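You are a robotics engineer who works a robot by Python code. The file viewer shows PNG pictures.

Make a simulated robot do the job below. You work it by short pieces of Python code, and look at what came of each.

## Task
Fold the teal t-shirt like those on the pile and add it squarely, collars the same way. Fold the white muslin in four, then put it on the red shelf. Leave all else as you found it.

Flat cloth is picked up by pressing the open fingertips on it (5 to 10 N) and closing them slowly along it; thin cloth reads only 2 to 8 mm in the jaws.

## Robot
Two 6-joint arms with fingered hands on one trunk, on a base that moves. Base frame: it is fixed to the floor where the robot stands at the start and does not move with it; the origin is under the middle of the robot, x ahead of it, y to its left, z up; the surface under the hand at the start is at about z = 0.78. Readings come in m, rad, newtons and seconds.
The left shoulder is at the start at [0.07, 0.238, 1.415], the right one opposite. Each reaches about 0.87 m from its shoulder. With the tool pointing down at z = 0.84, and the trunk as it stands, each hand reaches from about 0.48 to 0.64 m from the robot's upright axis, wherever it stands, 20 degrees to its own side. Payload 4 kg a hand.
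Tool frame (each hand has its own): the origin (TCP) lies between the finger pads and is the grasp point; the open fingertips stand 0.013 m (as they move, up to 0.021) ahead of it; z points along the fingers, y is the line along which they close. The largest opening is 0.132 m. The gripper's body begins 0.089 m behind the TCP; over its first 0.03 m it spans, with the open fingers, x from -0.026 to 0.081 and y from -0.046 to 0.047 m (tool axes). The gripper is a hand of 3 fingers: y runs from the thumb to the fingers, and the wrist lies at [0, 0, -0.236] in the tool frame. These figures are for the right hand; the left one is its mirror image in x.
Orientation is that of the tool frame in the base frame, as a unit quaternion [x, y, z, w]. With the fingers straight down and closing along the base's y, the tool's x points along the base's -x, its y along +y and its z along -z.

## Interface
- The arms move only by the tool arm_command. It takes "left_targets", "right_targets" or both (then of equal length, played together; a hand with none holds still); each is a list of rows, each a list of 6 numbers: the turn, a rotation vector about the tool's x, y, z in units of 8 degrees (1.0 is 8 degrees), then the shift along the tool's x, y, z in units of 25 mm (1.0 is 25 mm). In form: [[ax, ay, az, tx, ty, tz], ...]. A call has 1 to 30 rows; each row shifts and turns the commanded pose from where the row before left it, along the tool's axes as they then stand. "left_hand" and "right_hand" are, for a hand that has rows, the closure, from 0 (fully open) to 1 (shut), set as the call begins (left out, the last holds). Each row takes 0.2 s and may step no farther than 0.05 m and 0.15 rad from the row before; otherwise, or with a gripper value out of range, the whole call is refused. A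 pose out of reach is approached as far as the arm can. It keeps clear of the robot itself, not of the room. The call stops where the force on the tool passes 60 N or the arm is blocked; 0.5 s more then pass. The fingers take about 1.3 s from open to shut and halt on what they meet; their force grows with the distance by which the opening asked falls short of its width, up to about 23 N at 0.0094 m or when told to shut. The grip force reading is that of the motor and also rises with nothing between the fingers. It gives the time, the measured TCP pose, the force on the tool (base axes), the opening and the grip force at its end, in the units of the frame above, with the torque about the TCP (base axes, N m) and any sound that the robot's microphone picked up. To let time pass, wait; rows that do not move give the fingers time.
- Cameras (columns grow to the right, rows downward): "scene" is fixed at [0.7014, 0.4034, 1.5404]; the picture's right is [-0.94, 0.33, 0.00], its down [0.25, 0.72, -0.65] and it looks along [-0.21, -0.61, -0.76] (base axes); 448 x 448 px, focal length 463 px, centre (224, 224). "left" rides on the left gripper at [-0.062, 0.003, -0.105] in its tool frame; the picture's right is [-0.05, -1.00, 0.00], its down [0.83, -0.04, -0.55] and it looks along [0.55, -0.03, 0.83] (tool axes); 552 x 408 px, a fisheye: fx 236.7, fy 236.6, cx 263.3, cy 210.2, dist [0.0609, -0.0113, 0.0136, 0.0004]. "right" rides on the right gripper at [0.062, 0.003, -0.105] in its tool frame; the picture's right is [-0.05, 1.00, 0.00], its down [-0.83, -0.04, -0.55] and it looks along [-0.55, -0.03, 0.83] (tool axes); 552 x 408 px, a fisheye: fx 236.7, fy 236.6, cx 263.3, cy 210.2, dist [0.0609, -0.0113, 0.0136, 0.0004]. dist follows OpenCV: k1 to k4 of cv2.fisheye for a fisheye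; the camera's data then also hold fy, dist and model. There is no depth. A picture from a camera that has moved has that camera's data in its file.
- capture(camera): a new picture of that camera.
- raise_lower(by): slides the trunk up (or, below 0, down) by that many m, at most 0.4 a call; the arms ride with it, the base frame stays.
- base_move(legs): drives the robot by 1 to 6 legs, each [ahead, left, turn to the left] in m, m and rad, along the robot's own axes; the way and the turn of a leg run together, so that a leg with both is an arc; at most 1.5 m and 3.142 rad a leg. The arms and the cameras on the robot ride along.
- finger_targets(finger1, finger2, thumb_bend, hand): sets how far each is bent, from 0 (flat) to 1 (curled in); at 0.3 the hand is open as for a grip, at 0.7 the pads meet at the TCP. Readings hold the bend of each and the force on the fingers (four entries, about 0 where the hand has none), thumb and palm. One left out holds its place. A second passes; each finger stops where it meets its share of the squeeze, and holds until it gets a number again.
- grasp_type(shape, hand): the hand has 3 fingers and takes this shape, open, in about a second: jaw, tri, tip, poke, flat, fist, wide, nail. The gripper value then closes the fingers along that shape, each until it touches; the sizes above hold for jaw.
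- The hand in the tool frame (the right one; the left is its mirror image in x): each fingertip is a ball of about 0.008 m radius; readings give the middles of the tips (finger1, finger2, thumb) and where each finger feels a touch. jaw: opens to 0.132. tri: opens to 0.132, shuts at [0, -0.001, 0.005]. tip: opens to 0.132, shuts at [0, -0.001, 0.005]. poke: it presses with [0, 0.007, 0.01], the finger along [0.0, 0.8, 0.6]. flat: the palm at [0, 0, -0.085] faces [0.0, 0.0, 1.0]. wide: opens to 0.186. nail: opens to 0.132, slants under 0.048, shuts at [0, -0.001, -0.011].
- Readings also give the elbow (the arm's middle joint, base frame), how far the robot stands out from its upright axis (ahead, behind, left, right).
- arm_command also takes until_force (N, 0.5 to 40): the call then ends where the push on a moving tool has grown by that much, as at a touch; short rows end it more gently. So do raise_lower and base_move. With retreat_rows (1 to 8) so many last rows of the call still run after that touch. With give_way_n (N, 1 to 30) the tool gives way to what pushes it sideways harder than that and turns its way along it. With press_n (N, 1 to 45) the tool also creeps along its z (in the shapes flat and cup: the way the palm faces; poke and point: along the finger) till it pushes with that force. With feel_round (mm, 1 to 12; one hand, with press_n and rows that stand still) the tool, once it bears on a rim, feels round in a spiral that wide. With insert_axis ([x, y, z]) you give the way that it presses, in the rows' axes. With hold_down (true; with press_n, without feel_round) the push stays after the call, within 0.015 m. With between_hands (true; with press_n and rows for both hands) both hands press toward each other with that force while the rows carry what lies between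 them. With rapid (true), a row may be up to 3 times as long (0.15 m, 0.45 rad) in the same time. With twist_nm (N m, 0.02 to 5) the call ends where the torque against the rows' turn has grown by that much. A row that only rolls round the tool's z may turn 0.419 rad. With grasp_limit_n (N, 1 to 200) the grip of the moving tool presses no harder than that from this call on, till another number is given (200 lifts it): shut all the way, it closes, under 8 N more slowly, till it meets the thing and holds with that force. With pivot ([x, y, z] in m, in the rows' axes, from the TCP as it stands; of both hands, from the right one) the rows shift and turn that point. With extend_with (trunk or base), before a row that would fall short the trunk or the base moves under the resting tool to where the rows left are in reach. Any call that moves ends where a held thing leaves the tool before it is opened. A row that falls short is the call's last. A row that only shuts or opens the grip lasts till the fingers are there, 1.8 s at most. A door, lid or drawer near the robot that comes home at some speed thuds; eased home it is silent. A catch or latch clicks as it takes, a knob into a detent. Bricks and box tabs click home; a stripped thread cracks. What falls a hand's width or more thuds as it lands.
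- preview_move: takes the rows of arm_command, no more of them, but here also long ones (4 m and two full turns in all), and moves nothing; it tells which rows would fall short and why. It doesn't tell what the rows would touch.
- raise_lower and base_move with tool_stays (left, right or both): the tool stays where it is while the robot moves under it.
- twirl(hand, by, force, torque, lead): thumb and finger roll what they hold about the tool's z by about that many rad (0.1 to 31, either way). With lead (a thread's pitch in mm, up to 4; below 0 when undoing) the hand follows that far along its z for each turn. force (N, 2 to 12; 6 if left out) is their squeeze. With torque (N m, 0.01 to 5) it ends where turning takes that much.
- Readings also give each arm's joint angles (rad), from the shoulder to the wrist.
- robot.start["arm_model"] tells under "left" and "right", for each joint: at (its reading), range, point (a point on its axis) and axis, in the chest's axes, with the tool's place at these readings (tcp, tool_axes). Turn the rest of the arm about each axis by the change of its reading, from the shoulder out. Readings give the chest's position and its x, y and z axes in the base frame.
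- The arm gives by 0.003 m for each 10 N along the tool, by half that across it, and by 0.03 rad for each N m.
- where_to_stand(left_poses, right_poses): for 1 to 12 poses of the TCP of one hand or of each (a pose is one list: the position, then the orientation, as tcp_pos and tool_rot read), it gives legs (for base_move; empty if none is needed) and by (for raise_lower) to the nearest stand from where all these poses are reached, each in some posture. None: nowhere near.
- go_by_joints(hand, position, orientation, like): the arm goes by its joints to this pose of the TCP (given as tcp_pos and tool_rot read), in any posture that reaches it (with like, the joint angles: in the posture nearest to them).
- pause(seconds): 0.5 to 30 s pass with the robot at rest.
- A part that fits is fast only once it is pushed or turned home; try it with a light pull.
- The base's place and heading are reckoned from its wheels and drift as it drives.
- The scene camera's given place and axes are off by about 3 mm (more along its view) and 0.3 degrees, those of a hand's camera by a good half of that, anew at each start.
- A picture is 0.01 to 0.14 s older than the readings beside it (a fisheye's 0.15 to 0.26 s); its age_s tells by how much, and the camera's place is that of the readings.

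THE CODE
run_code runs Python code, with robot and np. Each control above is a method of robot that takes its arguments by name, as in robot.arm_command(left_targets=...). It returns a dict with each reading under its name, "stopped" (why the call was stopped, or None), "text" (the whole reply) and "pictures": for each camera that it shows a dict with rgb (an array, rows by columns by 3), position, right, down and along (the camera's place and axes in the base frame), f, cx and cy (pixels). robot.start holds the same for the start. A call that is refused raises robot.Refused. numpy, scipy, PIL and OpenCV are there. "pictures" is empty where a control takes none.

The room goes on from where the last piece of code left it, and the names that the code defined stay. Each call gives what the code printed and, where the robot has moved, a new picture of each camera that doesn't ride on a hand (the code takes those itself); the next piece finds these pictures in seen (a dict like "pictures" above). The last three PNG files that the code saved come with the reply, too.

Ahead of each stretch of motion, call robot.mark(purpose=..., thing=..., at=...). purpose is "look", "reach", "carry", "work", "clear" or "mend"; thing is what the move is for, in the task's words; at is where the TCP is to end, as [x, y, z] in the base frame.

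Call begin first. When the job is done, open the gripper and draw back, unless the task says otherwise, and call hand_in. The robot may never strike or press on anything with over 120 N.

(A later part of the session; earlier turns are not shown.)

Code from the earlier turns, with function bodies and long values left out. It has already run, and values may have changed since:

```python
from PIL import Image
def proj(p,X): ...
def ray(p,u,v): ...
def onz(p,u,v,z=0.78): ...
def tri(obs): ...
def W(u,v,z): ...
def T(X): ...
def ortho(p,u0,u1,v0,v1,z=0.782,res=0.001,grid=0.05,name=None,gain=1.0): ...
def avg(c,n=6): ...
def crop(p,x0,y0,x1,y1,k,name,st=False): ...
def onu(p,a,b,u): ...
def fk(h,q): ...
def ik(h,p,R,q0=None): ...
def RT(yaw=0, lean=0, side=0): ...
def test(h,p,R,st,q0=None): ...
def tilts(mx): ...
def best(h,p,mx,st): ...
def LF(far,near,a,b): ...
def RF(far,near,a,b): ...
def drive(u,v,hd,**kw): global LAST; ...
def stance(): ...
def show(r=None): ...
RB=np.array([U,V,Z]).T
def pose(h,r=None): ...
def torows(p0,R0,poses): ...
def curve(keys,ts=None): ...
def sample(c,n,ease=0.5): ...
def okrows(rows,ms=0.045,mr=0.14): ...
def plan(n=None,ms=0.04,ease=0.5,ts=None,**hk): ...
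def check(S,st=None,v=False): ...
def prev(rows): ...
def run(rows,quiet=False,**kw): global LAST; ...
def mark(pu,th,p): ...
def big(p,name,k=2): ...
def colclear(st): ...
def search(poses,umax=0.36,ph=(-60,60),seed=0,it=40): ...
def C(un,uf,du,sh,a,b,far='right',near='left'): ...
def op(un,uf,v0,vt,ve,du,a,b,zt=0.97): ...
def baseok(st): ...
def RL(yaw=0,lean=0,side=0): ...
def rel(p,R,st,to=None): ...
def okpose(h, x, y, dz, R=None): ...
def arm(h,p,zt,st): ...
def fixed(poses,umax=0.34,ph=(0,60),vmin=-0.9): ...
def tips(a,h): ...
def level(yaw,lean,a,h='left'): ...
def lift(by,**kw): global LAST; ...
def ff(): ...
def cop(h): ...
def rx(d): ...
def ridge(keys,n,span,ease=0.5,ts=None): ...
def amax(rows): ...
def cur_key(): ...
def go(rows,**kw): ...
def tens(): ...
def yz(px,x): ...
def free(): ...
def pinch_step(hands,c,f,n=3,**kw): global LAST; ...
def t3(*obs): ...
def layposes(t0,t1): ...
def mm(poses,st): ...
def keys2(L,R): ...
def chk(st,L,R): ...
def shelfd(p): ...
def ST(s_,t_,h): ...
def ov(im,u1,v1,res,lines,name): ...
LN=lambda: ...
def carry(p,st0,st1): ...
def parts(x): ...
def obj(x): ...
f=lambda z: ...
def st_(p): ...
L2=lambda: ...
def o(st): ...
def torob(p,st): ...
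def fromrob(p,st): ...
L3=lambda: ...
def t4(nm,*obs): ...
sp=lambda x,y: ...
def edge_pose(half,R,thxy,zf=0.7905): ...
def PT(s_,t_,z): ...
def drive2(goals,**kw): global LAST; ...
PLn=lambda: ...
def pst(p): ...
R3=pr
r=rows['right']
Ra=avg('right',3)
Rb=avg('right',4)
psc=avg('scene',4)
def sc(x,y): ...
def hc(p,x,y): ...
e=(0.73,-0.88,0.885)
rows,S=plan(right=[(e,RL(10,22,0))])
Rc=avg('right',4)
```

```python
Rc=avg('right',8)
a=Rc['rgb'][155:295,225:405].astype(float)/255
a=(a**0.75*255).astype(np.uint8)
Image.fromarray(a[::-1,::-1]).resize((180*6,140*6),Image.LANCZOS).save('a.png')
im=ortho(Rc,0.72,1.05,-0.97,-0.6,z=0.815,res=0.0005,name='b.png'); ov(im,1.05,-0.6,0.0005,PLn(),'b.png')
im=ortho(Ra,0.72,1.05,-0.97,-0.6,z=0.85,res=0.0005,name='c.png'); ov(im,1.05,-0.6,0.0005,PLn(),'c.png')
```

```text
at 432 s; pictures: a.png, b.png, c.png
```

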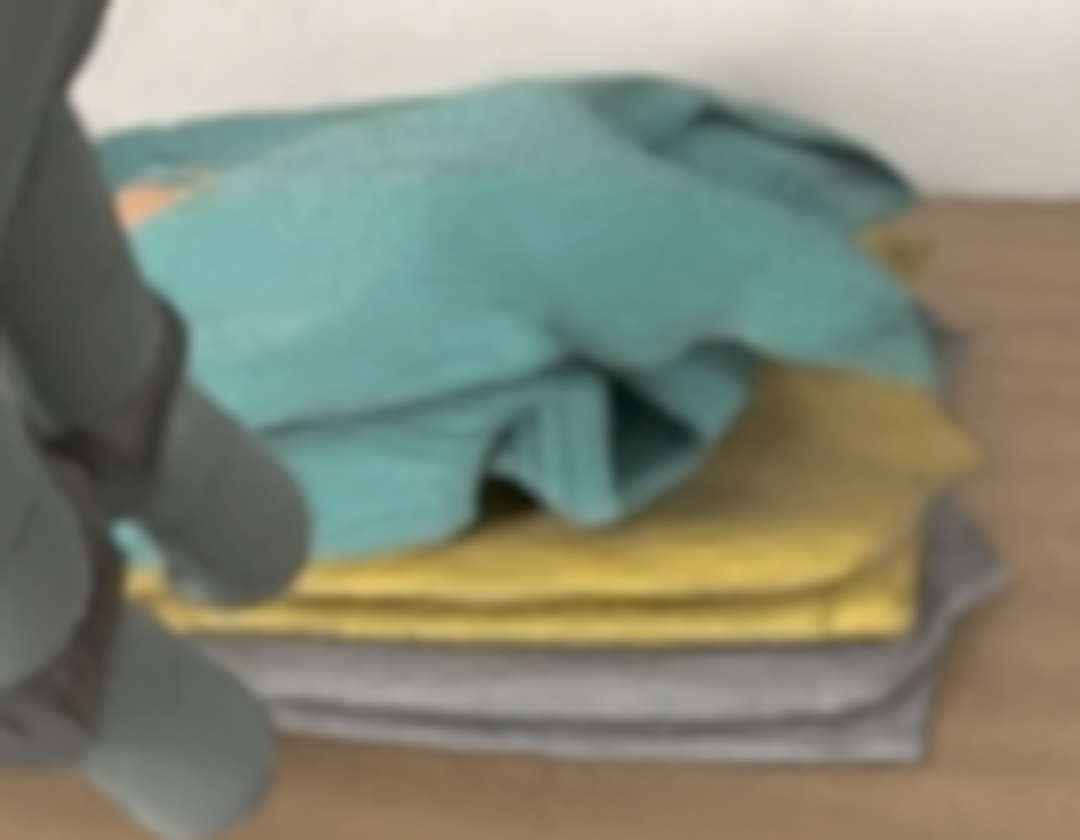

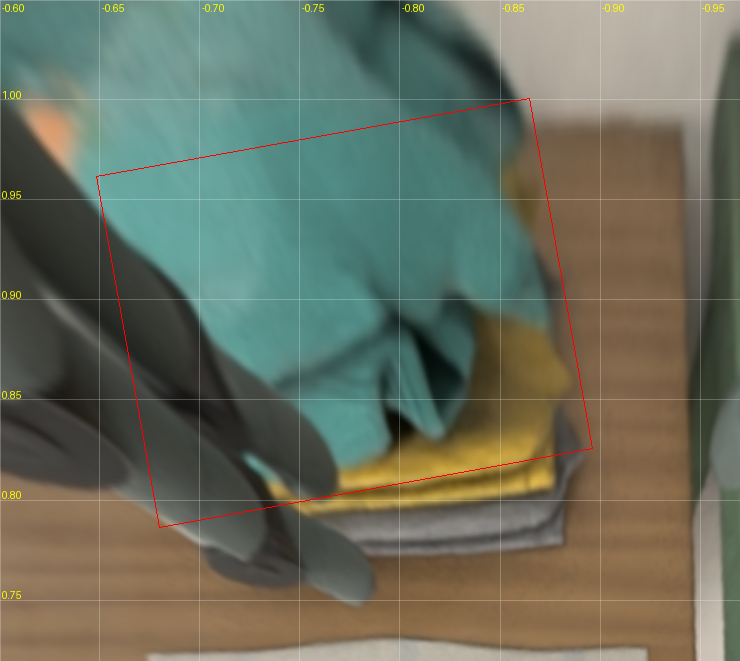

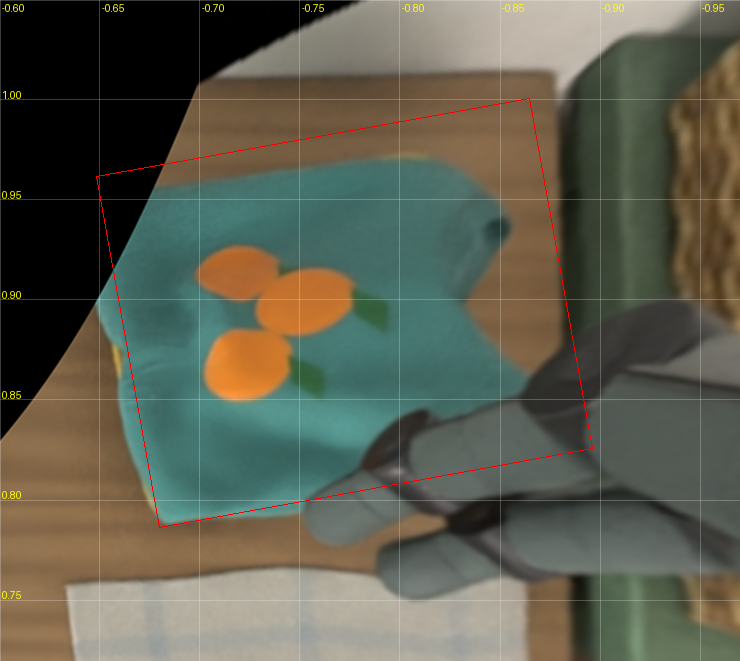

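```python
def ec(x,y): return (Rc,225+(1080-x)/6-0.5,155+(840-y)/6-0.5)
def rayT(o):
    p,x,y=o; d=ray(p,x,y); c=T(np.array(p['position'])); return c,RB.T@d
for nm,xy in dict(peak=(540,85),peak2=(640,78),neckN=(930,385),sh=(730,335),sh2=(660,375),hemtop=(590,372),hemtip=(600,520),arch=(500,465),hem2=(700,460),hem3=(755,370),neckF=(915,200),yneck=(980,460),ycorner=(915,635)).items():
    c,d=rayT(ec(*xy)); print(nm,[pst(c+d*(u-c[0])/d[0]).tolist() for u in (0.81,0.83,0.85,0.87,0.90,0.94)])
t3(ec(915,200),hc(Ra,915,310),hc(R3,968,225))
t3(ec(930,385),hc(R3,943,440))
```

```text
peak [[-0.092, 0.149, 0.903], [-0.071, 0.146, 0.896], [-0.05, 0.142, 0.89], [-0.029, 0.138, 0.883], [0.002, 0.132, 0.874], [0.044, 0.125, 0.861]]
peak2 [[-0.095, 0.163, 0.903], [-0.074, 0.161, 0.897], [-0.053, 0.159, 0.891], [-0.033, 0.156, 0.884], [-0.001, 0.153, 0.875], [0.04, 0.149, 0.863]]
neckN [[-0.102, 0.201, 0.858], [-0.082, 0.203, 0.847], [-0.062, 0.205, 0.836], [-0.042, 0.207, 0.824], [-0.012, 0.21, 0.807], [0.028, 0.214, 0.784]]
sh [[-0.096, 0.173, 0.865], [-0.076, 0.171, 0.855], [-0.055, 0.17, 0.844], [-0.035, 0.169, 0.833], [-0.004, 0.168, 0.817], [0.037, 0.165, 0.796]]
sh2 [[-0.094, 0.162, 0.858], [-0.074, 0.159, 0.847], [-0.053, 0.157, 0.835], [-0.032, 0.155, 0.824], [-0.001, 0.151, 0.807], [0.04, 0.146, 0.784]]
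hemtop [[-0.093, 0.151, 0.858], [-0.072, 0.148, 0.847], [-0.051, 0.144, 0.835], [-0.03, 0.141, 0.824], [0.002, 0.135, 0.807], [0.044, 0.128, 0.784]]
hemtip [[-0.092, 0.149, 0.831], [-0.071, 0.146, 0.817], [-0.05, 0.142, 0.802], [-0.029, 0.138, 0.788], [0.002, 0.132, 0.766], [0.044, 0.125, 0.738]]
arch [[-0.089, 0.134, 0.841], [-0.068, 0.129, 0.828], [-0.047, 0.123, 0.814], [-0.025, 0.118, 0.801], [0.006, 0.11, 0.781], [0.049, 0.099, 0.754]]
hem2 [[-0.095, 0.167, 0.844], [-0.075, 0.165, 0.831], [-0.054, 0.163, 0.817], [-0.033, 0.161, 0.804], [-0.002, 0.158, 0.785], [0.039, 0.155, 0.759]]
hem3 [[-0.097, 0.176, 0.86], [-0.077, 0.175, 0.848], [-0.056, 0.174, 0.837], [-0.036, 0.174, 0.826], [-0.005, 0.172, 0.809], [0.036, 0.171, 0.787]]
neckF [[-0.101, 0.199, 0.887], [-0.081, 0.201, 0.878], [-0.061, 0.202, 0.87], [-0.041, 0.204, 0.862], [-0.011, 0.207, 0.85], [0.029, 0.211, 0.833]]
yneck [[-0.103, 0.208, 0.846], [-0.083, 0.211, 0.833], [-0.063, 0.214, 0.82], [-0.043, 0.217, 0.808], [-0.014, 0.221, 0.789], [0.026, 0.227, 0.763]]
ycorner [[-0.101, 0.199, 0.812], [-0.081, 0.201, 0.795], [-0.061, 0.202, 0.779], [-0.041, 0.204, 0.762], [-0.011, 0.207, 0.737], [0.029, 0.211, 0.704]]
[ 0.9435 -0.8662  0.8373] [0.0049 0.0035 0.0056]
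[ 0.834  -0.8817  0.8525] [0.0077 0.0077]
at 432 s; pictures: none, as the robot has not moved
```

```python
t3(hc(Rb,530,615),hc(Rc,190,212))
t3(hc(Rb,500,697),hc(Rc,40,305))
t3(hc(Ra,1068,388),hc(Rc,350,603))
t3(hc(Rb,470,555),hc(Rc,235,32),hc(Ra,640,552))
print(robot.start['arm_model']['right'])
```

```text
[ 0.7249 -1.0083  0.8071] [0.0008 0.0008]
[ 0.7046 -1.0148  0.8793] [0.0003 0.0003]
[ 1.055  -0.9936  0.8725] [0.002 0.002]
[ 0.6689 -0.9929  0.7686] [0.0028 0.0019 0.0027]
{'at': [-0.56723, 1.44531, 0.0, 2.06141, 1.18089, -1.1315, -1.0287], 'range': [[-1.15192, 2.96706], [-0.40143, 2.56563], [0.0, 0.0], [0.03491, 2.51327], [-2.86234, 2.86234], [-2.00713, 2.00713], [-3.00197, 3.00197]], 'point': [[0.0671, -0.1664, 0.0007], [0.0671, -0.2362, 0.0008], [0.0606, -0.3316, -0.0092], [0.0709, -0.5543, -0.0488], [0.1594, -0.5333, -0.1018], [0.3259, -0.4331, -0.1925], [0.326, -0.433, -0.2475]], 'axis': [[0.0, -1.0, 0.001], [-0.8445, 0.0006, 0.5356], [0.0, 0.0, 0.0], [0.5314, -0.1243, 0.838], [0.7764, 0.4671, -0.4231], [0.5153, -0.857, -0.0003], [0.002, 0.0016, -1.0]], 'slides': [False, False, False, False, False, False, False], 'tcp': [0.3264, -0.4327, -0.4289], 'tool_axes': [[-1.0, 0.0007, -0.002], [0.0007, 1.0, 0.0016], [0.002, 0.0016, -1.0]]}
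at 432 s; pictures: none, as the robot has not moved
```

```python
e=(0.815,-0.91,0.895)
rows,S=plan(right=[(e,RL(68,28,0))]); check(S); print(len(rows['right'])); prev(rows)
```

```text
right n 10 min margin 0.056 reach 0.064 q1 0.75 q5 1.33 shelf wrist 0.437 elbow 0.580
10
every row is in reach
right fingertips at the last pose, as now bent (base frame): [[0.348, -1.122, 0.885], [0.363, -1.107, 0.897], [0.437, -1.196, 0.892]]
at 432 s; pictures: scene
```

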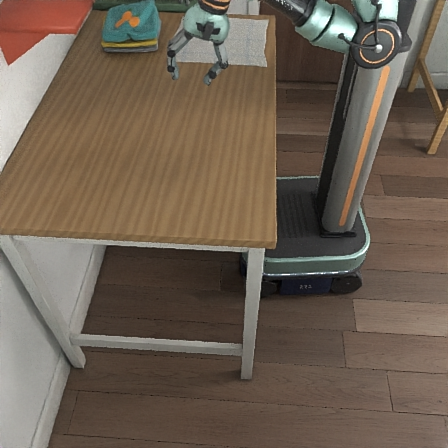

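```python
mark('look','teal t-shirt',e)
go(rows)
Rd=avg('right',8); big(Rd,'a.png')
def up(p,x0,y0,x1,y1,k,name,g=0.75):
    a=p['rgb'][y0:y1,x0:x1].astype(float)/255
    Image.fromarray((a**g*255).astype(np.uint8)[::-1,::-1]).resize(((x1-x0)*k,(y1-y0)*k),Image.LANCZOS).save(name)
up(Rd,140,160,340,310,6,'b.png')
```

```text
t 434.4 stopped None stance [ 0.2694 -0.5085  1.4001  8.3323]
  left [ 0.6053 -0.2138  1.0002] F [-0.1, -0.2, -0.4] w 0.0527 g 0.0 q [-0.28  0.13  0.    2.41  0.11 -1.8   0.1 ]
  right [ 0.8145 -0.9102  0.8949] F [-0.7, 0.9, 0.2] w 0.0983 g 0.1 q [ 0.14  0.76  0.    1.16  1.26 -1.32 -3.  ]
at 434 s; pictures: scene, a.png, b.png
```

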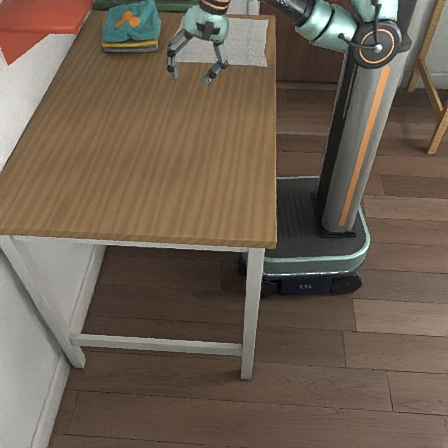

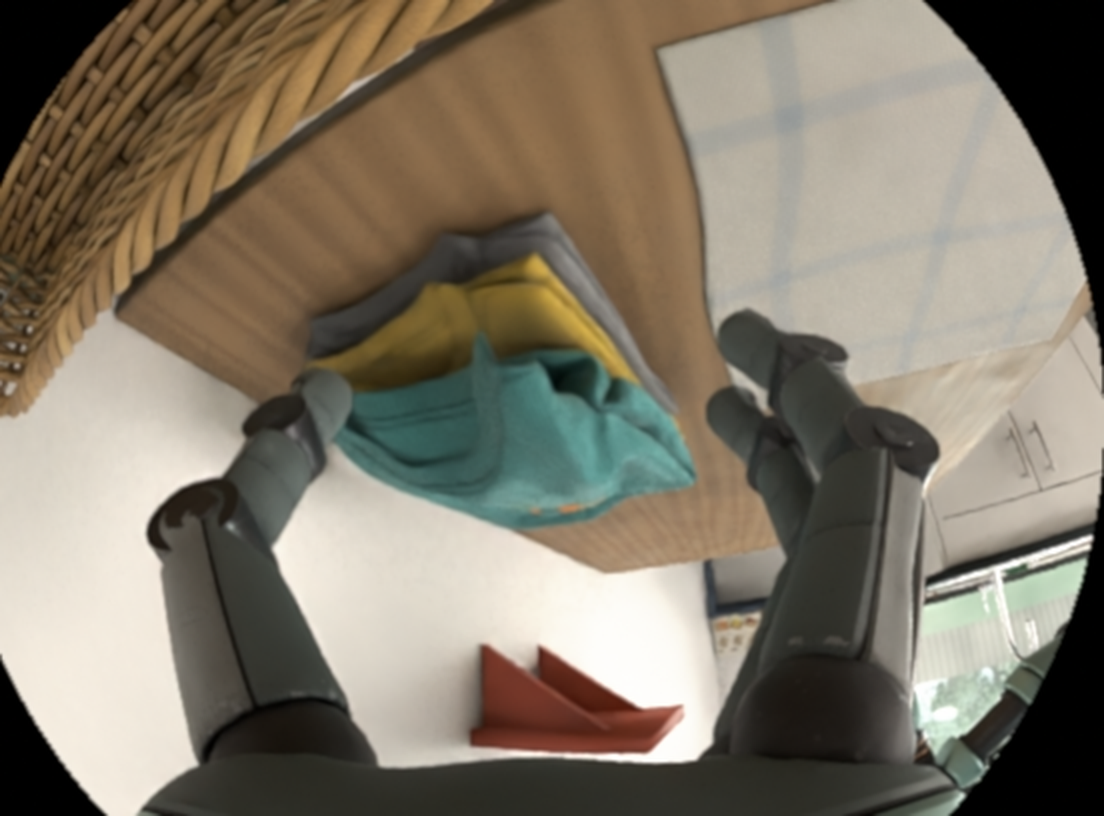

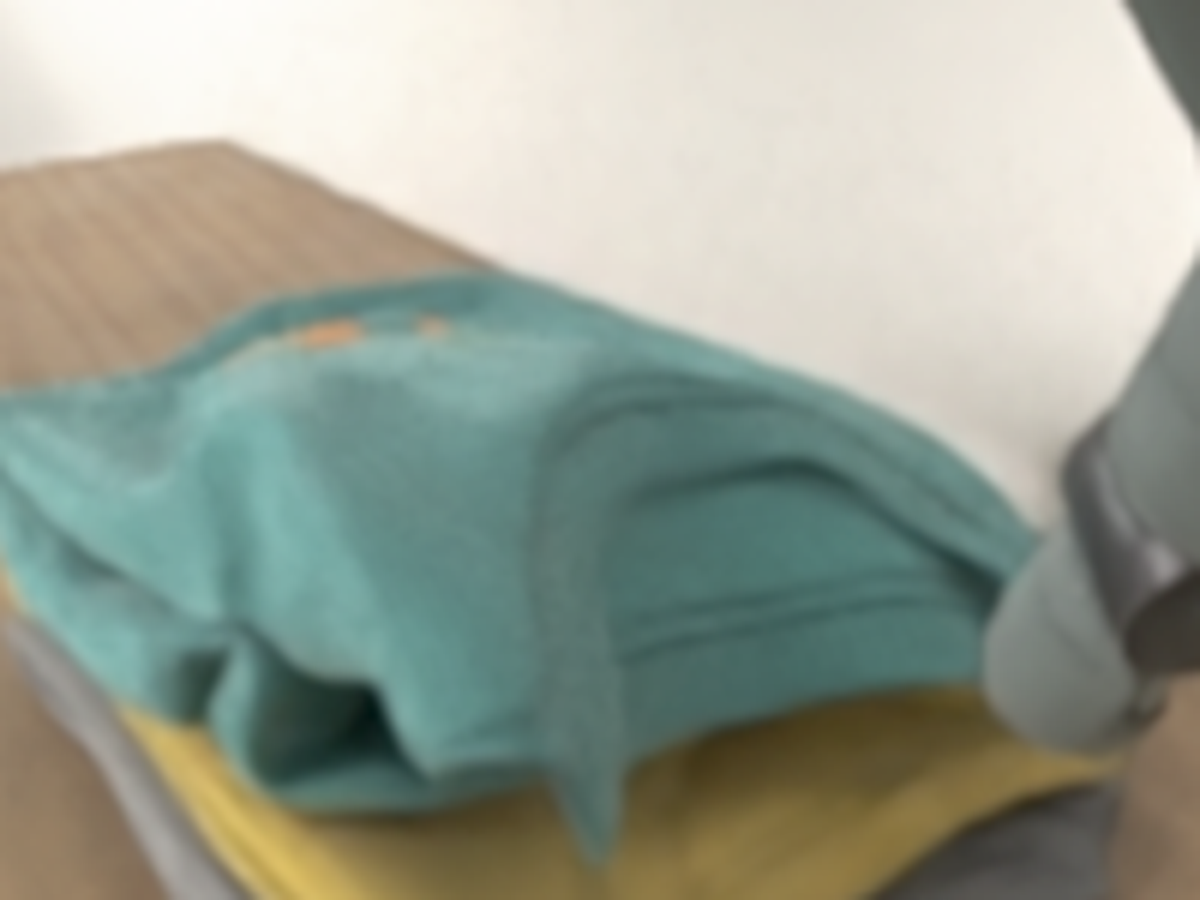

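```python
def ed(x,y): return (Rd,140+(1200-x)/6-0.5,160+(900-y)/6-0.5)
for nm,a,b in [('hemtip',(600,520),(272,788)),('hemtop',(590,372),(235,630)),('sh2',(660,375),(320,675)),('sh',(730,335),(385,680)),('shc',(755,355),(430,770)),('neckN',(930,385),(598,865)),('archL',(475,520),(185,718)),('archtop',(500,440),(205,655)),('hem2',(700,460),(380,812)),('peak',(540,85),(250,400)),('peak2',(640,78),(590,350))]:
    X=t3(ec(*a),ed(*b)); print('   ',nm,pst(X))
```

```text
[ 0.8169 -0.8249  0.8264] [0.0001 0.0001]
    hemtip [-0.085  0.148  0.826]
[ 0.8131 -0.828   0.8572] [0.0007 0.0007]
    hemtop [-0.089  0.15   0.857]
[ 0.8231 -0.836   0.8513] [0.0006 0.0006]
    sh2 [-0.081  0.16   0.851]
[ 0.8293 -0.8464  0.855 ] [0.0001 0.0001]
    sh [-0.077  0.171  0.855]
[ 0.8343 -0.8506  0.8452] [0.0035 0.0035]
    shc [-0.072  0.177  0.845]
[ 0.8468 -0.8768  0.8375] [0.0002 0.0002]
    neckN [-0.065  0.205  0.838]
[ 0.8079 -0.8068  0.8316] [0.0002 0.0002]
    archL [-0.091  0.129  0.832]
[ 0.8116 -0.8121  0.8452] [0.0006 0.0006]
    archtop [-0.088  0.135  0.845]
[ 0.8298 -0.84    0.8293] [0.0013 0.0013]
    hem2 [-0.075  0.165  0.829]
[ 0.8203 -0.8244  0.8954] [0.0039 0.0039]
    peak [-0.082  0.148  0.895]
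[ 0.8751 -0.8218  0.8858] [0.0028 0.0028]
    peak2 [-0.027  0.155  0.886]
at 434 s; pictures: none, as the robot has not moved
```

```python
def toolpt(p,x,y,xt,P,R):
    c,d=rayT((p,x/2-0.25,y/2-0.25)); c=R.T@(c-P); d=R.T@d
    return c+d*(xt-c[0])/d[0]
P,R=pose('right')
print('closure .25: tip',toolpt(Rd,748,338,0.012,P,R),'knuckle',toolpt(Rd,812,348,0.022,P,R),'k2',toolpt(Rd,895,432,0.023,P,R))
print('closure .62: tip',toolpt(Rd,655,340,0.012,P,R),'knuckle',toolpt(Rd,738,342,0.022,P,R),'k2',toolpt(Rd,848,420,0.023,P,R))
print('closure 1: tip',toolpt(Rd,562,345,0.012,P,R),'knuckle',toolpt(Rd,645,338,0.022,P,R),'k2',toolpt(Rd,767,408,0.023,P,R))
ff()
```

```text
closure .25: tip [0.012  0.0617 0.0049] knuckle [ 0.022   0.0637 -0.0223] k2 [ 0.023   0.0615 -0.0548]
closure .62: tip [0.012  0.0355 0.0046] knuckle [ 0.022   0.0472 -0.0191] k2 [ 0.023   0.0543 -0.0508]
closure 1: tip [0.012  0.0113 0.0034] knuckle [ 0.022   0.0275 -0.0163] k2 [ 0.023   0.0413 -0.0463]
  left fingers [0.1, 0.1, 0.0, 0.1, 0.0, 0.1] tips [[-0.0124, 0.0345, 0.0043], [0.0119, 0.0344, 0.0052], [0.0007, -0.0352, 0.0038]] tipz [1.0068 1.0059 0.9857]
  right fingers [0.1, 0.0, 0.0, 0.1, 0.1, 0.0] tips [[0.0129, 0.057, 0.0049], [-0.0118, 0.0569, 0.0052], [-0.0006, -0.0584, 0.0041]] tipz [0.8846 0.896  0.8915]
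at 434 s; pictures: none, as the robot has not moved
```

```python
def padpose(s_,t_,zb,yaw,side=-52):
    R=RL(yaw,0,side); o=R@np.array([0,0.0275,-0.0163]); p=PT(s_,t_,zb+0.009)-o
    return p,R
for yaw in (35,50,65,80):
    ks=[padpose(-0.065,0.145,0.915,yaw),padpose(-0.065,0.145,0.83,yaw),padpose(-0.065,0.05,0.86,yaw),padpose(0.05,0.15,0.86,yaw),padpose(0.05,0.03,0.86,yaw)]
    print(yaw,[ (round(arm('right',p,R[:,2],stance())['m'],3),round(arm('right',p,R[:,2],stance())['sh'],3)) for p,R in ks])
    rows,S=plan(ms=0.05,right=ks); print(len(rows['right'])); prev({'right':rows['right'][:30]})
```

```text
35 [(np.float64(0.073), np.float64(0.139)), (np.float64(0.076), np.float64(0.144)), (np.float64(-0.011), np.float64(0.091)), (np.float64(0.011), np.float64(0.084)), (np.float64(0.005), np.float64(-0.021))]
31
right hand would fall short: row 20 (row 20: the arm would meet the robot's body; short by 0.02 m and 0.0 rad; another posture of the arm reaches the last pose; with extend_with the robot looks for a place from which the rows are in reach)
right fingertips at the last pose, as now bent (base frame): [[0.573, -1.02, 0.833], [0.597, -1.015, 0.833], [0.599, -1.085, 0.925]]
50 [(np.float64(0.09), np.float64(0.179)), (np.float64(0.098), np.float64(0.183)), (np.float64(0.005), np.float64(0.13)), (np.float64(0.036), np.float64(0.115)), (np.float64(0.011), np.float64(0.019))]
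30
right hand would fall short: row 19 (row 19: the arm would meet the robot's body; short by 0.004 m and 0.0 rad; another posture of the arm reaches the last pose; with extend_with the robot looks for a place from which the rows are in reach)
right fingertips at the last pose, as now bent (base frame): [[0.576, -0.997, 0.833], [0.598, -0.987, 0.833], [0.619, -1.054, 0.925]]
65 [(np.float64(0.118), np.float64(0.22)), (np.float64(0.112), np.float64(0.223)), (np.float64(0.031), np.float64(0.167)), (np.float64(0.054), np.float64(0.154)), (np.float64(0.03), np.float64(0.058))]
29
every row is in reach
right fingertips at the last pose, as now bent (base frame): [[0.578, -1.001, 0.833], [0.596, -0.985, 0.833], [0.633, -1.044, 0.925]]
80 [(np.float64(0.113), np.float64(0.258)), (np.float64(0.116), np.float64(0.261)), (np.float64(0.064), np.float64(0.201)), (np.float64(0.062), np.float64(0.194)), (np.float64(0.062), np.float64(0.096))]
29
every row is in reach
right fingertips at the last pose, as now bent (base frame): [[0.58, -1.003, 0.833], [0.593, -0.982, 0.833], [0.645, -1.03, 0.924]]
at 434 s; pictures: scene
```

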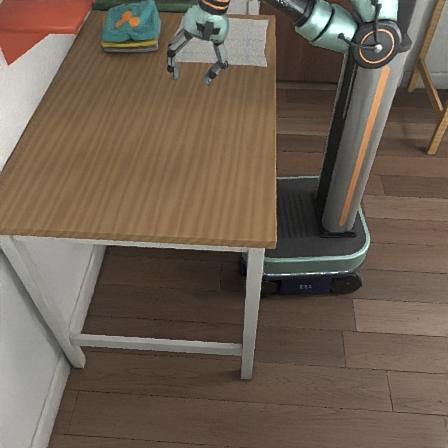

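```python
YA=82
k1=padpose(-0.068,0.145,0.912,YA)
rows,S=plan(right=[((0.815,-0.885,0.935),RL(73,17,-20)),k1]); check(S); print(len(rows['right']))
mark('reach','teal t-shirt',k1[0])
go(rows,right_hand=0.97); ff()
Re=avg('right',4); big(Re,'a.png')
```

```text
right n 10 min margin 0.065 reach 0.084 q1 0.38 q5 1.28 shelf wrist 0.330 elbow 0.598
10
t 437.6 stopped None stance [ 0.2694 -0.5085  1.4001  8.3323]
  left [ 0.6049 -0.2133  1.0001] F [0.0, 0.2, -0.1] w 0.0527 g 0.1 q [-0.28  0.13  0.    2.4   0.11 -1.8   0.1 ]
  right [ 0.8631 -0.8232  0.933 ] F [-1.9, 1.4, 1.3] w 0.0192 g 0.0 q [-0.19  0.36  0.    1.79 -0.06 -0.76 -2.6 ]
  left fingers [0.0, 0.0, 0.0, 0.1, 0.1, 0.0] tips [[-0.0124, 0.0345, 0.0043], [0.0119, 0.0344, 0.0052], [0.0007, -0.0352, 0.0038]] tipz [1.0067 1.0058 0.9856]
  right fingers [0.0, 0.1, 0.0, 0.1, 0.0, 0.0] tips [[0.0122, 0.0156, 0.004], [-0.0119, 0.0154, 0.0051], [0.0003, -0.0207, 0.0032]] tipz [0.9182 0.9177 0.9474]
at 438 s; pictures: scene, a.png
```

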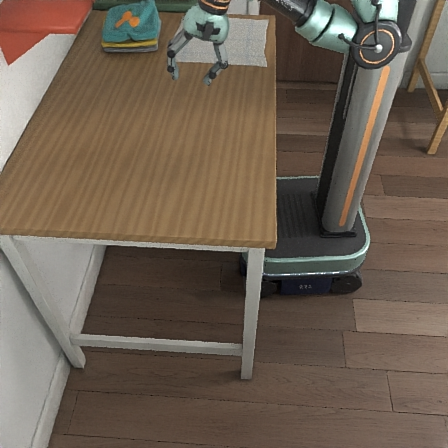

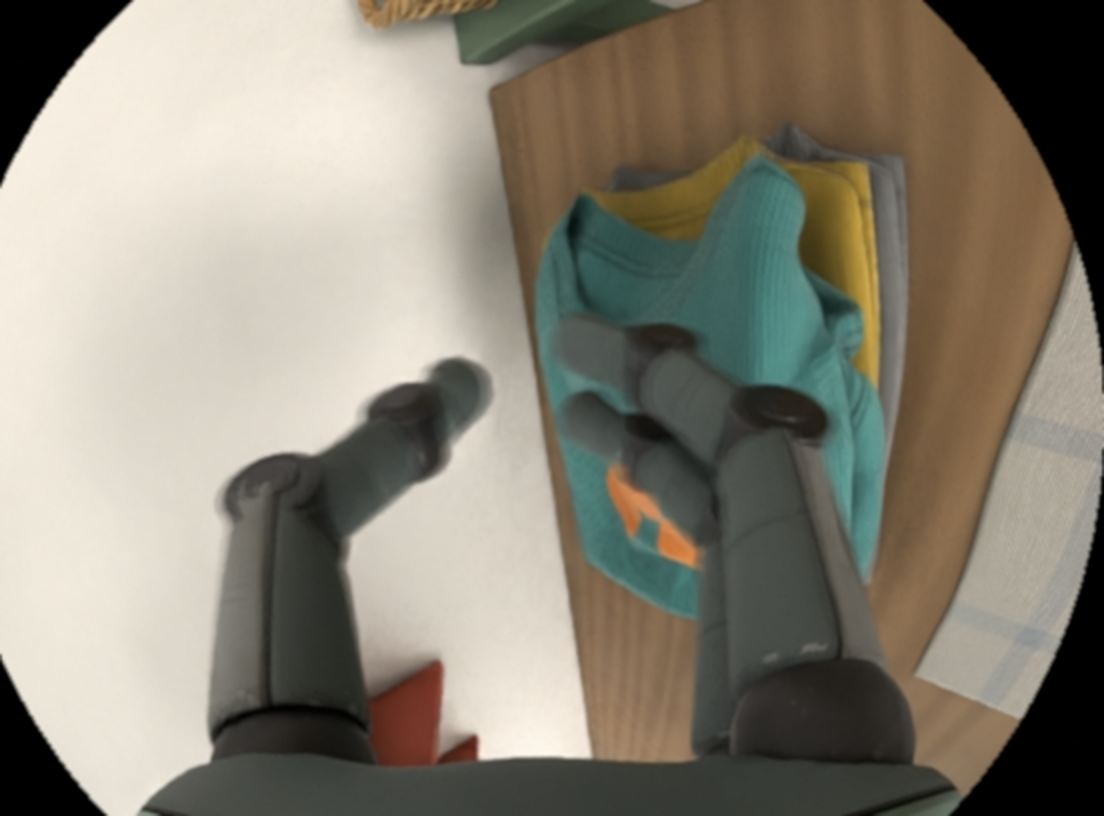

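```python
k2=padpose(-0.068,0.145,0.822,YA)
rows,S=plan(n=12,ease=0,right=[k2])
mark('work','teal t-shirt',k2[0])
go(rows,until_force=5); ff()
Re=avg('right',4); big(Re,'a.png'); psc=avg('scene',4); crop(psc,70,0,190,80,9,'b.png')
```

```text
t 442.0 stopped stopped in row 12 (right hand): the force on the tool changed by as much as was asked; the commanded pose now lies on the row's line, as far along as the tool got stance [ 0.2694 -0.5085  1.4001  8.3323]
  left [ 0.6048 -0.213   1.    ] F [0.1, 0.2, 0.2] w 0.0527 g 0.0 q [-0.28  0.13  0.    2.4   0.11 -1.8   0.1 ]
  right [ 0.8625 -0.8222  0.8563] F [-0.1, 0.3, 4.6] w 0.0031 g 0.2 q [-0.15  0.27  0.    1.52 -0.16 -0.52 -2.6 ]
  left fingers [0.1, 0.0, 0.0, 0.1, 0.0, 0.1] tips [[-0.0124, 0.0345, 0.0043], [0.0119, 0.0344, 0.0052], [0.0007, -0.0352, 0.0038]] tipz [1.0066 1.0057 0.9855]
  right fingers [0.1, 0.1, 0.0, 0.0, 0.1, 0.0] tips [[0.012, 0.0102, 0.0065], [-0.0116, 0.0087, 0.0054], [0.0005, -0.011, 0.0035]] tipz [0.8443 0.8461 0.8628]
at 442 s; pictures: scene, a.png, b.png
```

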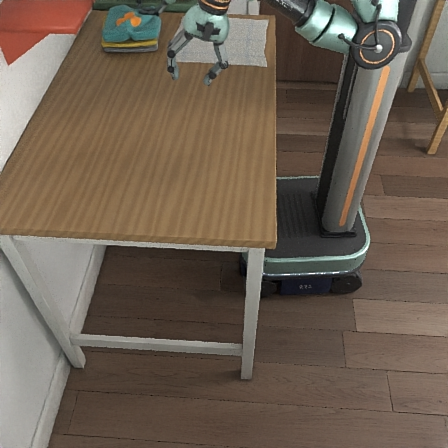

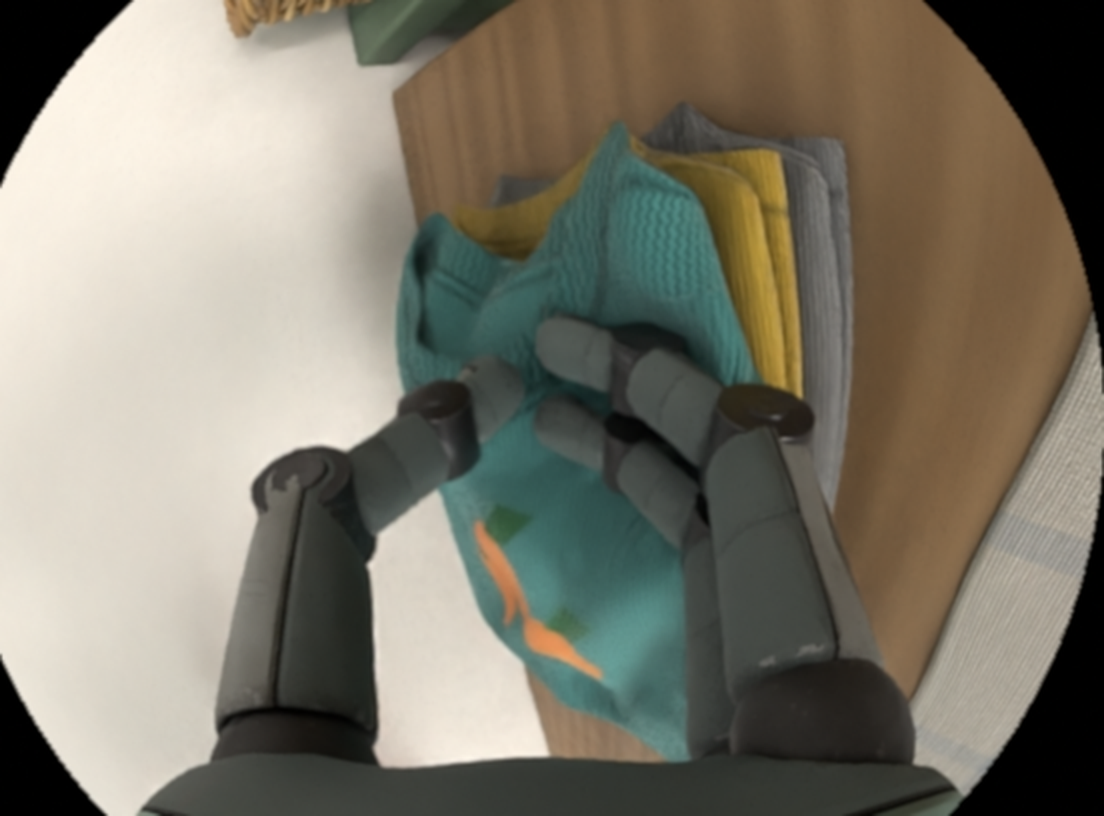

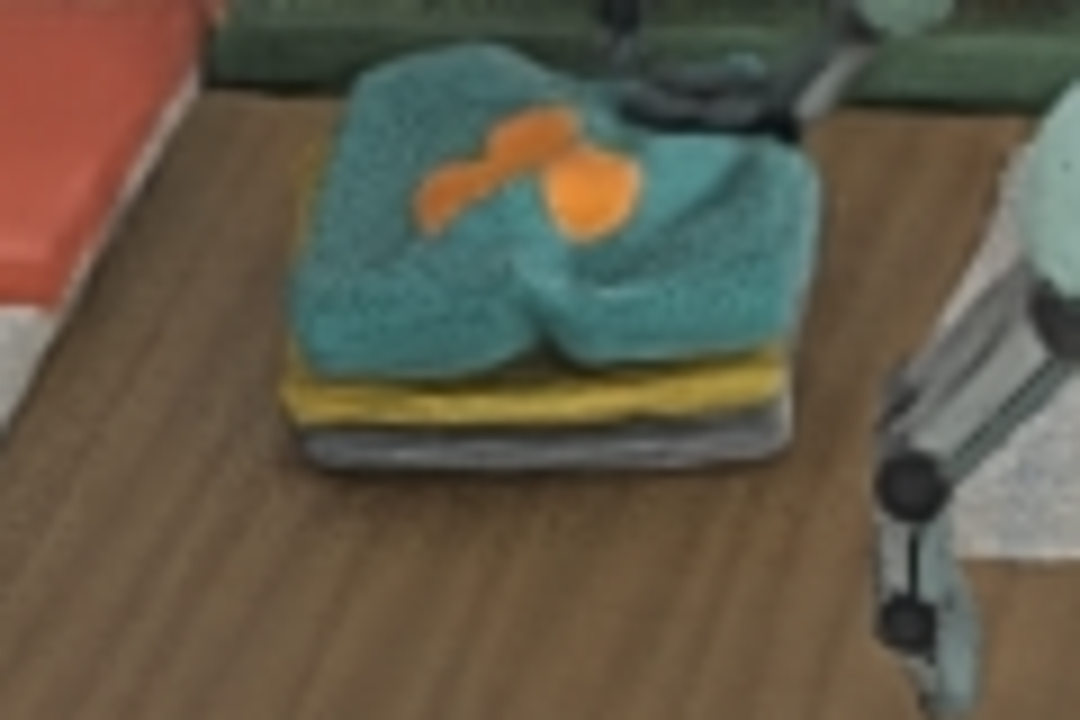

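```python
k3=padpose(-0.025,0.085,0.905,YA)
rows,S=plan(right=[padpose(-0.066,0.142,0.885,YA),k3]); check(S)
mark('work','teal t-shirt',k3[0])
go(rows)
Rf=avg('right',4); big(Rf,'a.png'); psc=avg('scene',4); crop(psc,70,0,190,80,9,'b.png')
```

```text
right n 4 min margin 0.102 reach 0.153 q1 0.15 q5 0.77 shelf wrist 0.258 elbow 0.533
t 443.6 stopped None stance [ 0.2694 -0.5085  1.4001  8.3323]
  left [ 0.6043 -0.2136  1.0005] F [0.0, 0.4, -0.3] w 0.0527 g 0.1 q [-0.28  0.13  0.    2.41  0.11 -1.8   0.1 ]
  right [ 0.8938 -0.7572  0.9247] F [0.2, -0.2, -0.1] w 0.0037 g 0.1 q [-0.05  0.12  0.    1.69 -0.21 -0.77 -2.72]
at 444 s; pictures: scene, a.png, b.png
```

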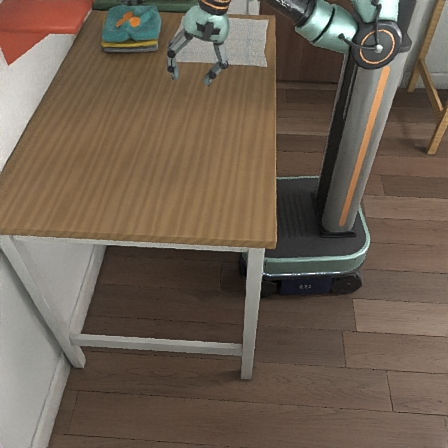

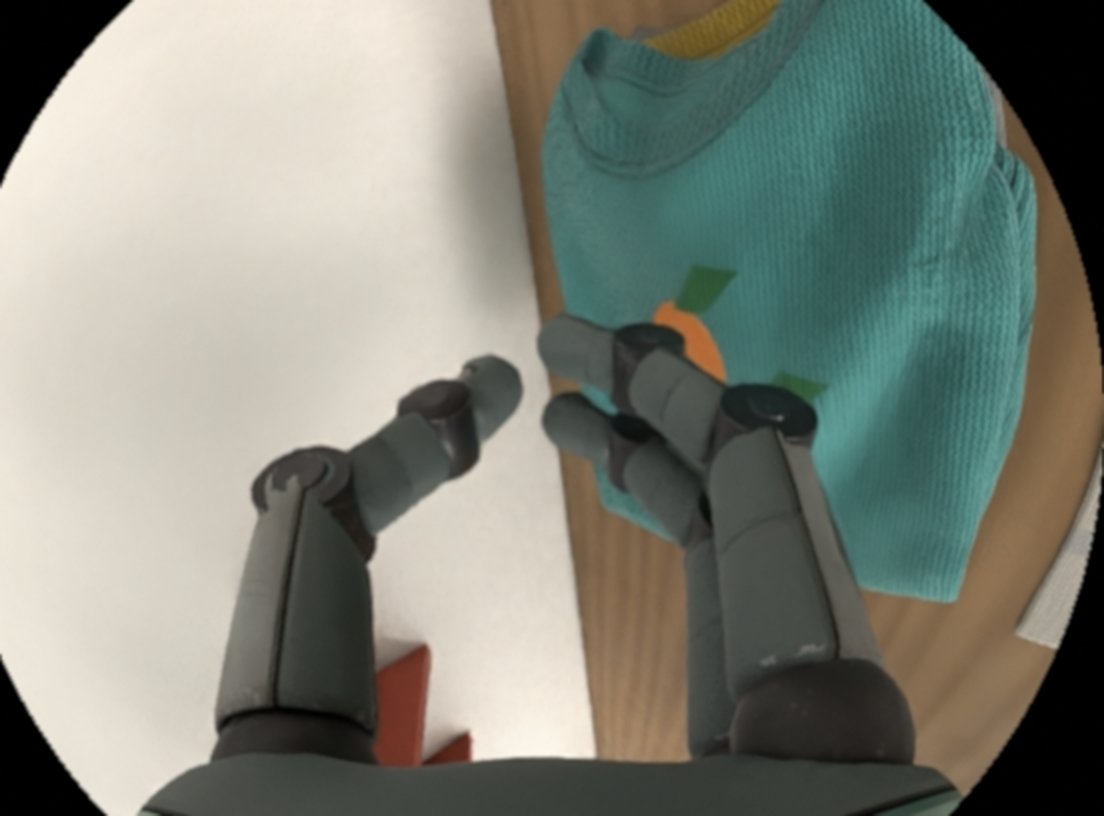

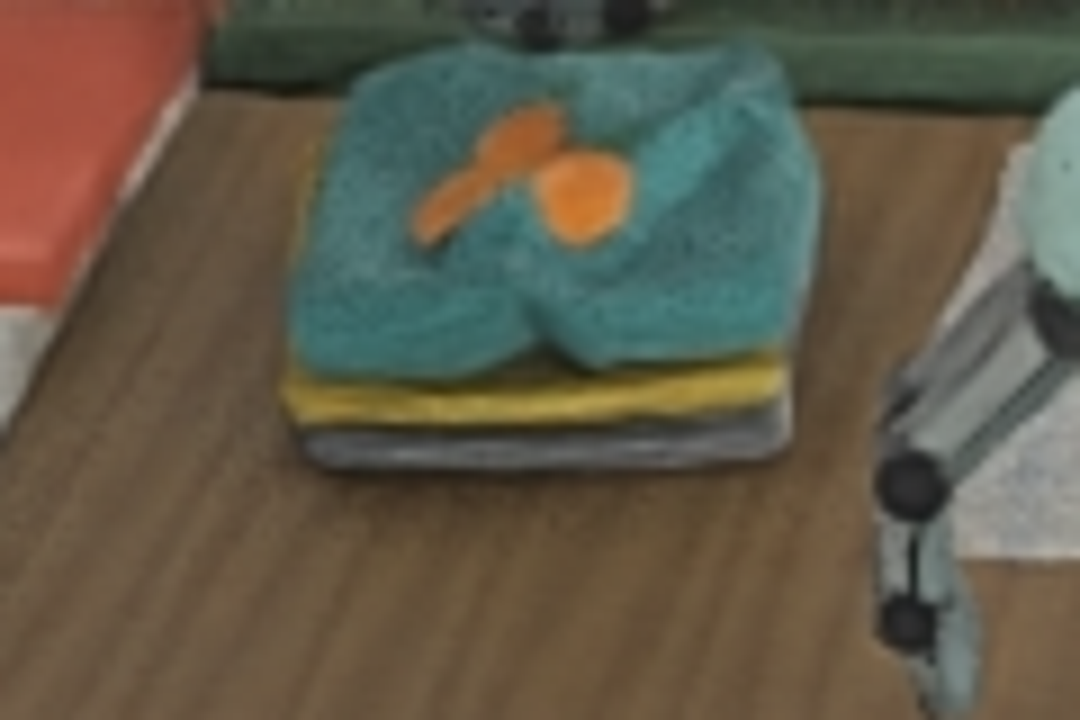

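```python
def pat(s_,t_,f=6,yaw=None,z0=0.85):
    yaw=yaw or YA
    k=padpose(s_,t_,0.815,yaw)
    mark('work','teal t-shirt',k[0])
    rows,S=plan(n=7,ease=0,right=[k]); check(S)
    go(rows,until_force=f); print('pad z',pose('right')[0][2]-0.0206)
rows,S=plan(right=[padpose(-0.025,0.085,0.86,YA)]); go(rows,quiet=True)
pat(-0.025,0.085)
Re=avg('right',3); big(Re,'a.png'); psc=avg('scene',4); crop(psc,70,0,190,80,9,'b.png')
```

```text
right n 7 min margin 0.091 reach 0.099 q1 0.11 q5 0.61 shelf wrist 0.259 elbow 0.514
t 446.5 stopped stopped in row 6 (right hand): the force on the tool changed by as much as was asked; the commanded pose now lies on the row's line, as far along as the tool got stance [ 0.2694 -0.5085  1.4001  8.3323]
  left [ 0.6046 -0.2128  1.    ] F [0.2, -0.1, -0.1] w 0.0527 g 0.1 q [-0.28  0.13  0.    2.4   0.11 -1.8   0.1 ]
  right [ 0.8946 -0.7556  0.857 ] F [-0.9, -0.1, 4.7] w 0.0031 g 0.1 q [-0.02  0.1   0.    1.44 -0.3  -0.56 -2.64]
pad z 0.8364
at 447 s; pictures: scene, a.png, b.png
```

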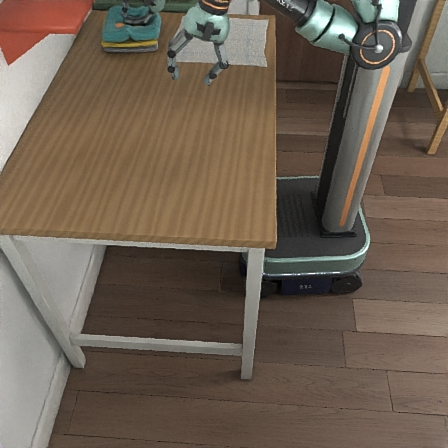

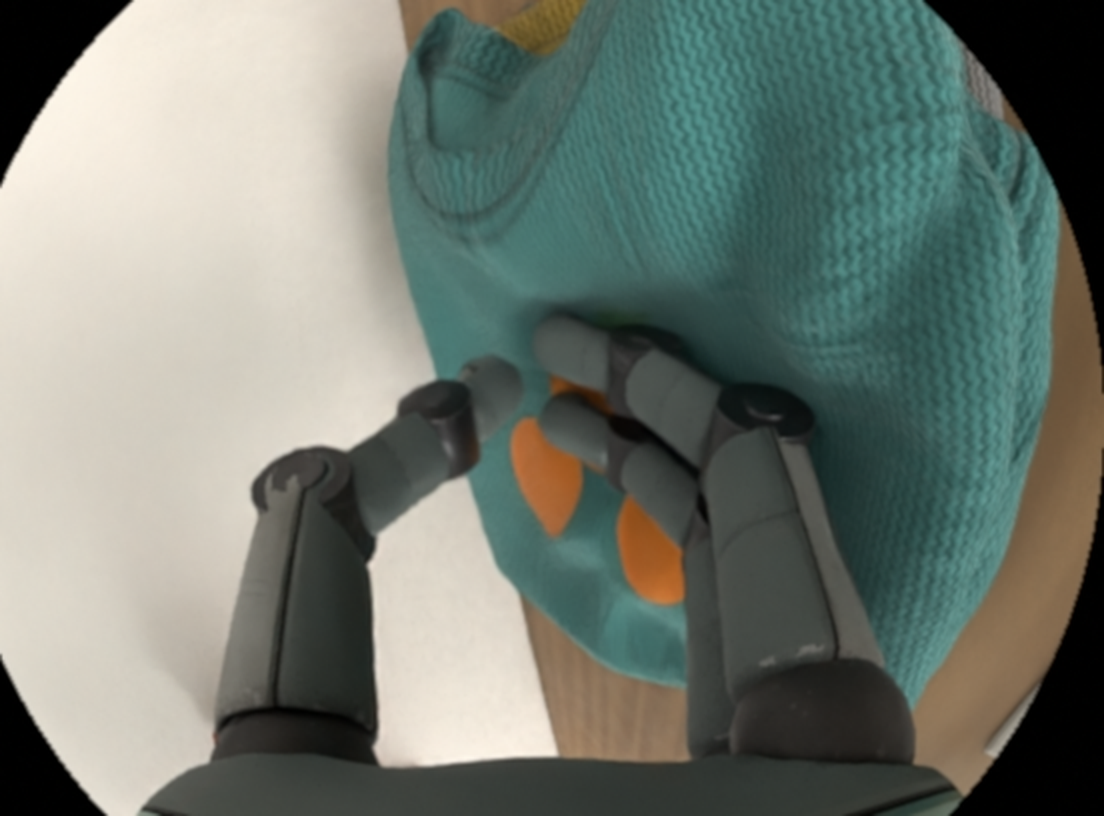

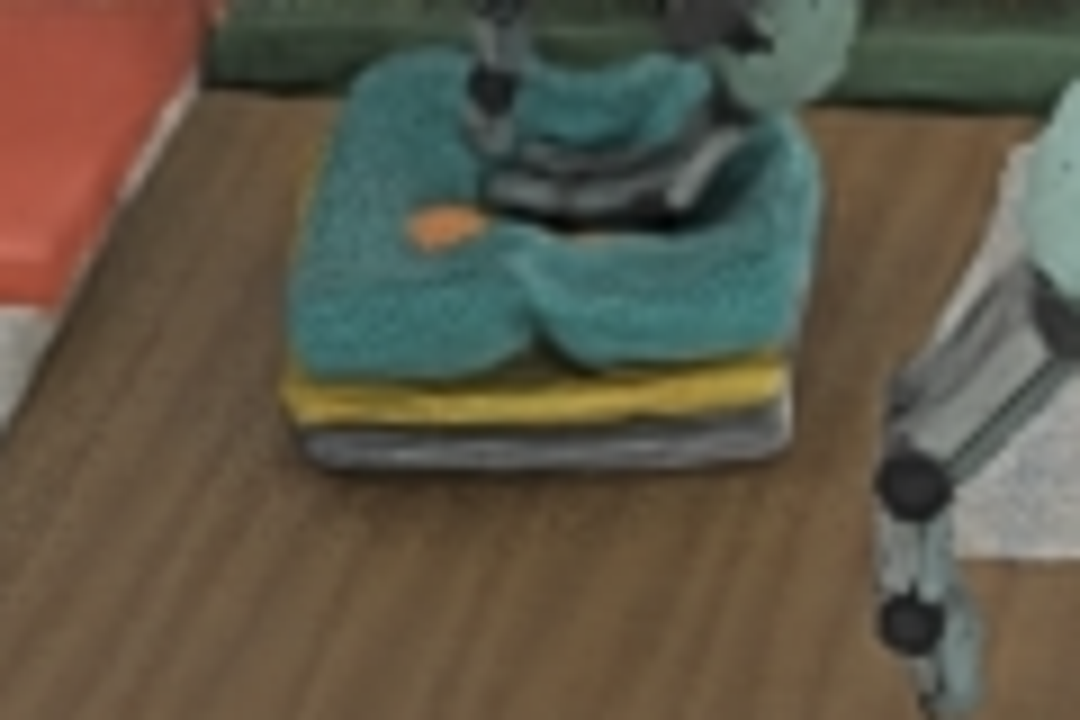

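```python
def hop(s_,t_,zb=0.855,h=0.888,yaw=None):
    yaw=yaw or YA
    p,R=pose('right'); k=padpose(s_,t_,zb,yaw); kh=padpose(s_,t_,h,yaw)
    a=p+0.15*(kh[0]-p); a[2]=kh[0][2]-0.004; b=p+0.85*(kh[0]-p); b[2]=kh[0][2]-0.002
    rows,S=plan(ms=0.03,right=[(a,R),(b,k[1]),k]); check(S)
    mark('work','teal t-shirt',k[0]); go(rows,quiet=True)
hop(-0.008,0.025); pat(-0.008,0.025,9)
psc=avg('scene',4); crop(psc,70,0,190,80,9,'a.png')
hop(0.035,0.135,0.875)
psc=avg('scene',4); crop(psc,70,0,190,80,9,'b.png'); Re=avg('right',3); big(Re,'c.png')
```

```text
right n 7 min margin 0.051 reach 0.121 q1 -0.03 q5 0.72 shelf wrist 0.209 elbow 0.497
right n 7 min margin 0.055 reach 0.091 q1 -0.03 q5 0.60 shelf wrist 0.210 elbow 0.486
t 450.9 stopped stopped in row 7 (right hand): the force on the tool changed by as much as was asked; the commanded pose now lies on the row's line, as far along as the tool got stance [ 0.2694 -0.5085  1.4001  8.3323]
  left [ 0.6044 -0.2124  1.0001] F [-0.2, -0.1, -0.1] w 0.0527 g 0.0 q [-0.28  0.13  0.    2.4   0.11 -1.8   0.1 ]
  right [ 0.9006 -0.694   0.8503] F [-0.8, -0.2, 5.5] w 0.0037 g 0.0 q [ 0.03 -0.06  0.    1.36 -0.52 -0.55 -2.56]
pad z 0.8297
right n 8 min margin 0.055 reach 0.094 q1 -0.03 q5 0.70 shelf wrist 0.208 elbow 0.480
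at 453 s; pictures: scene, a.png, b.png, c.png
```

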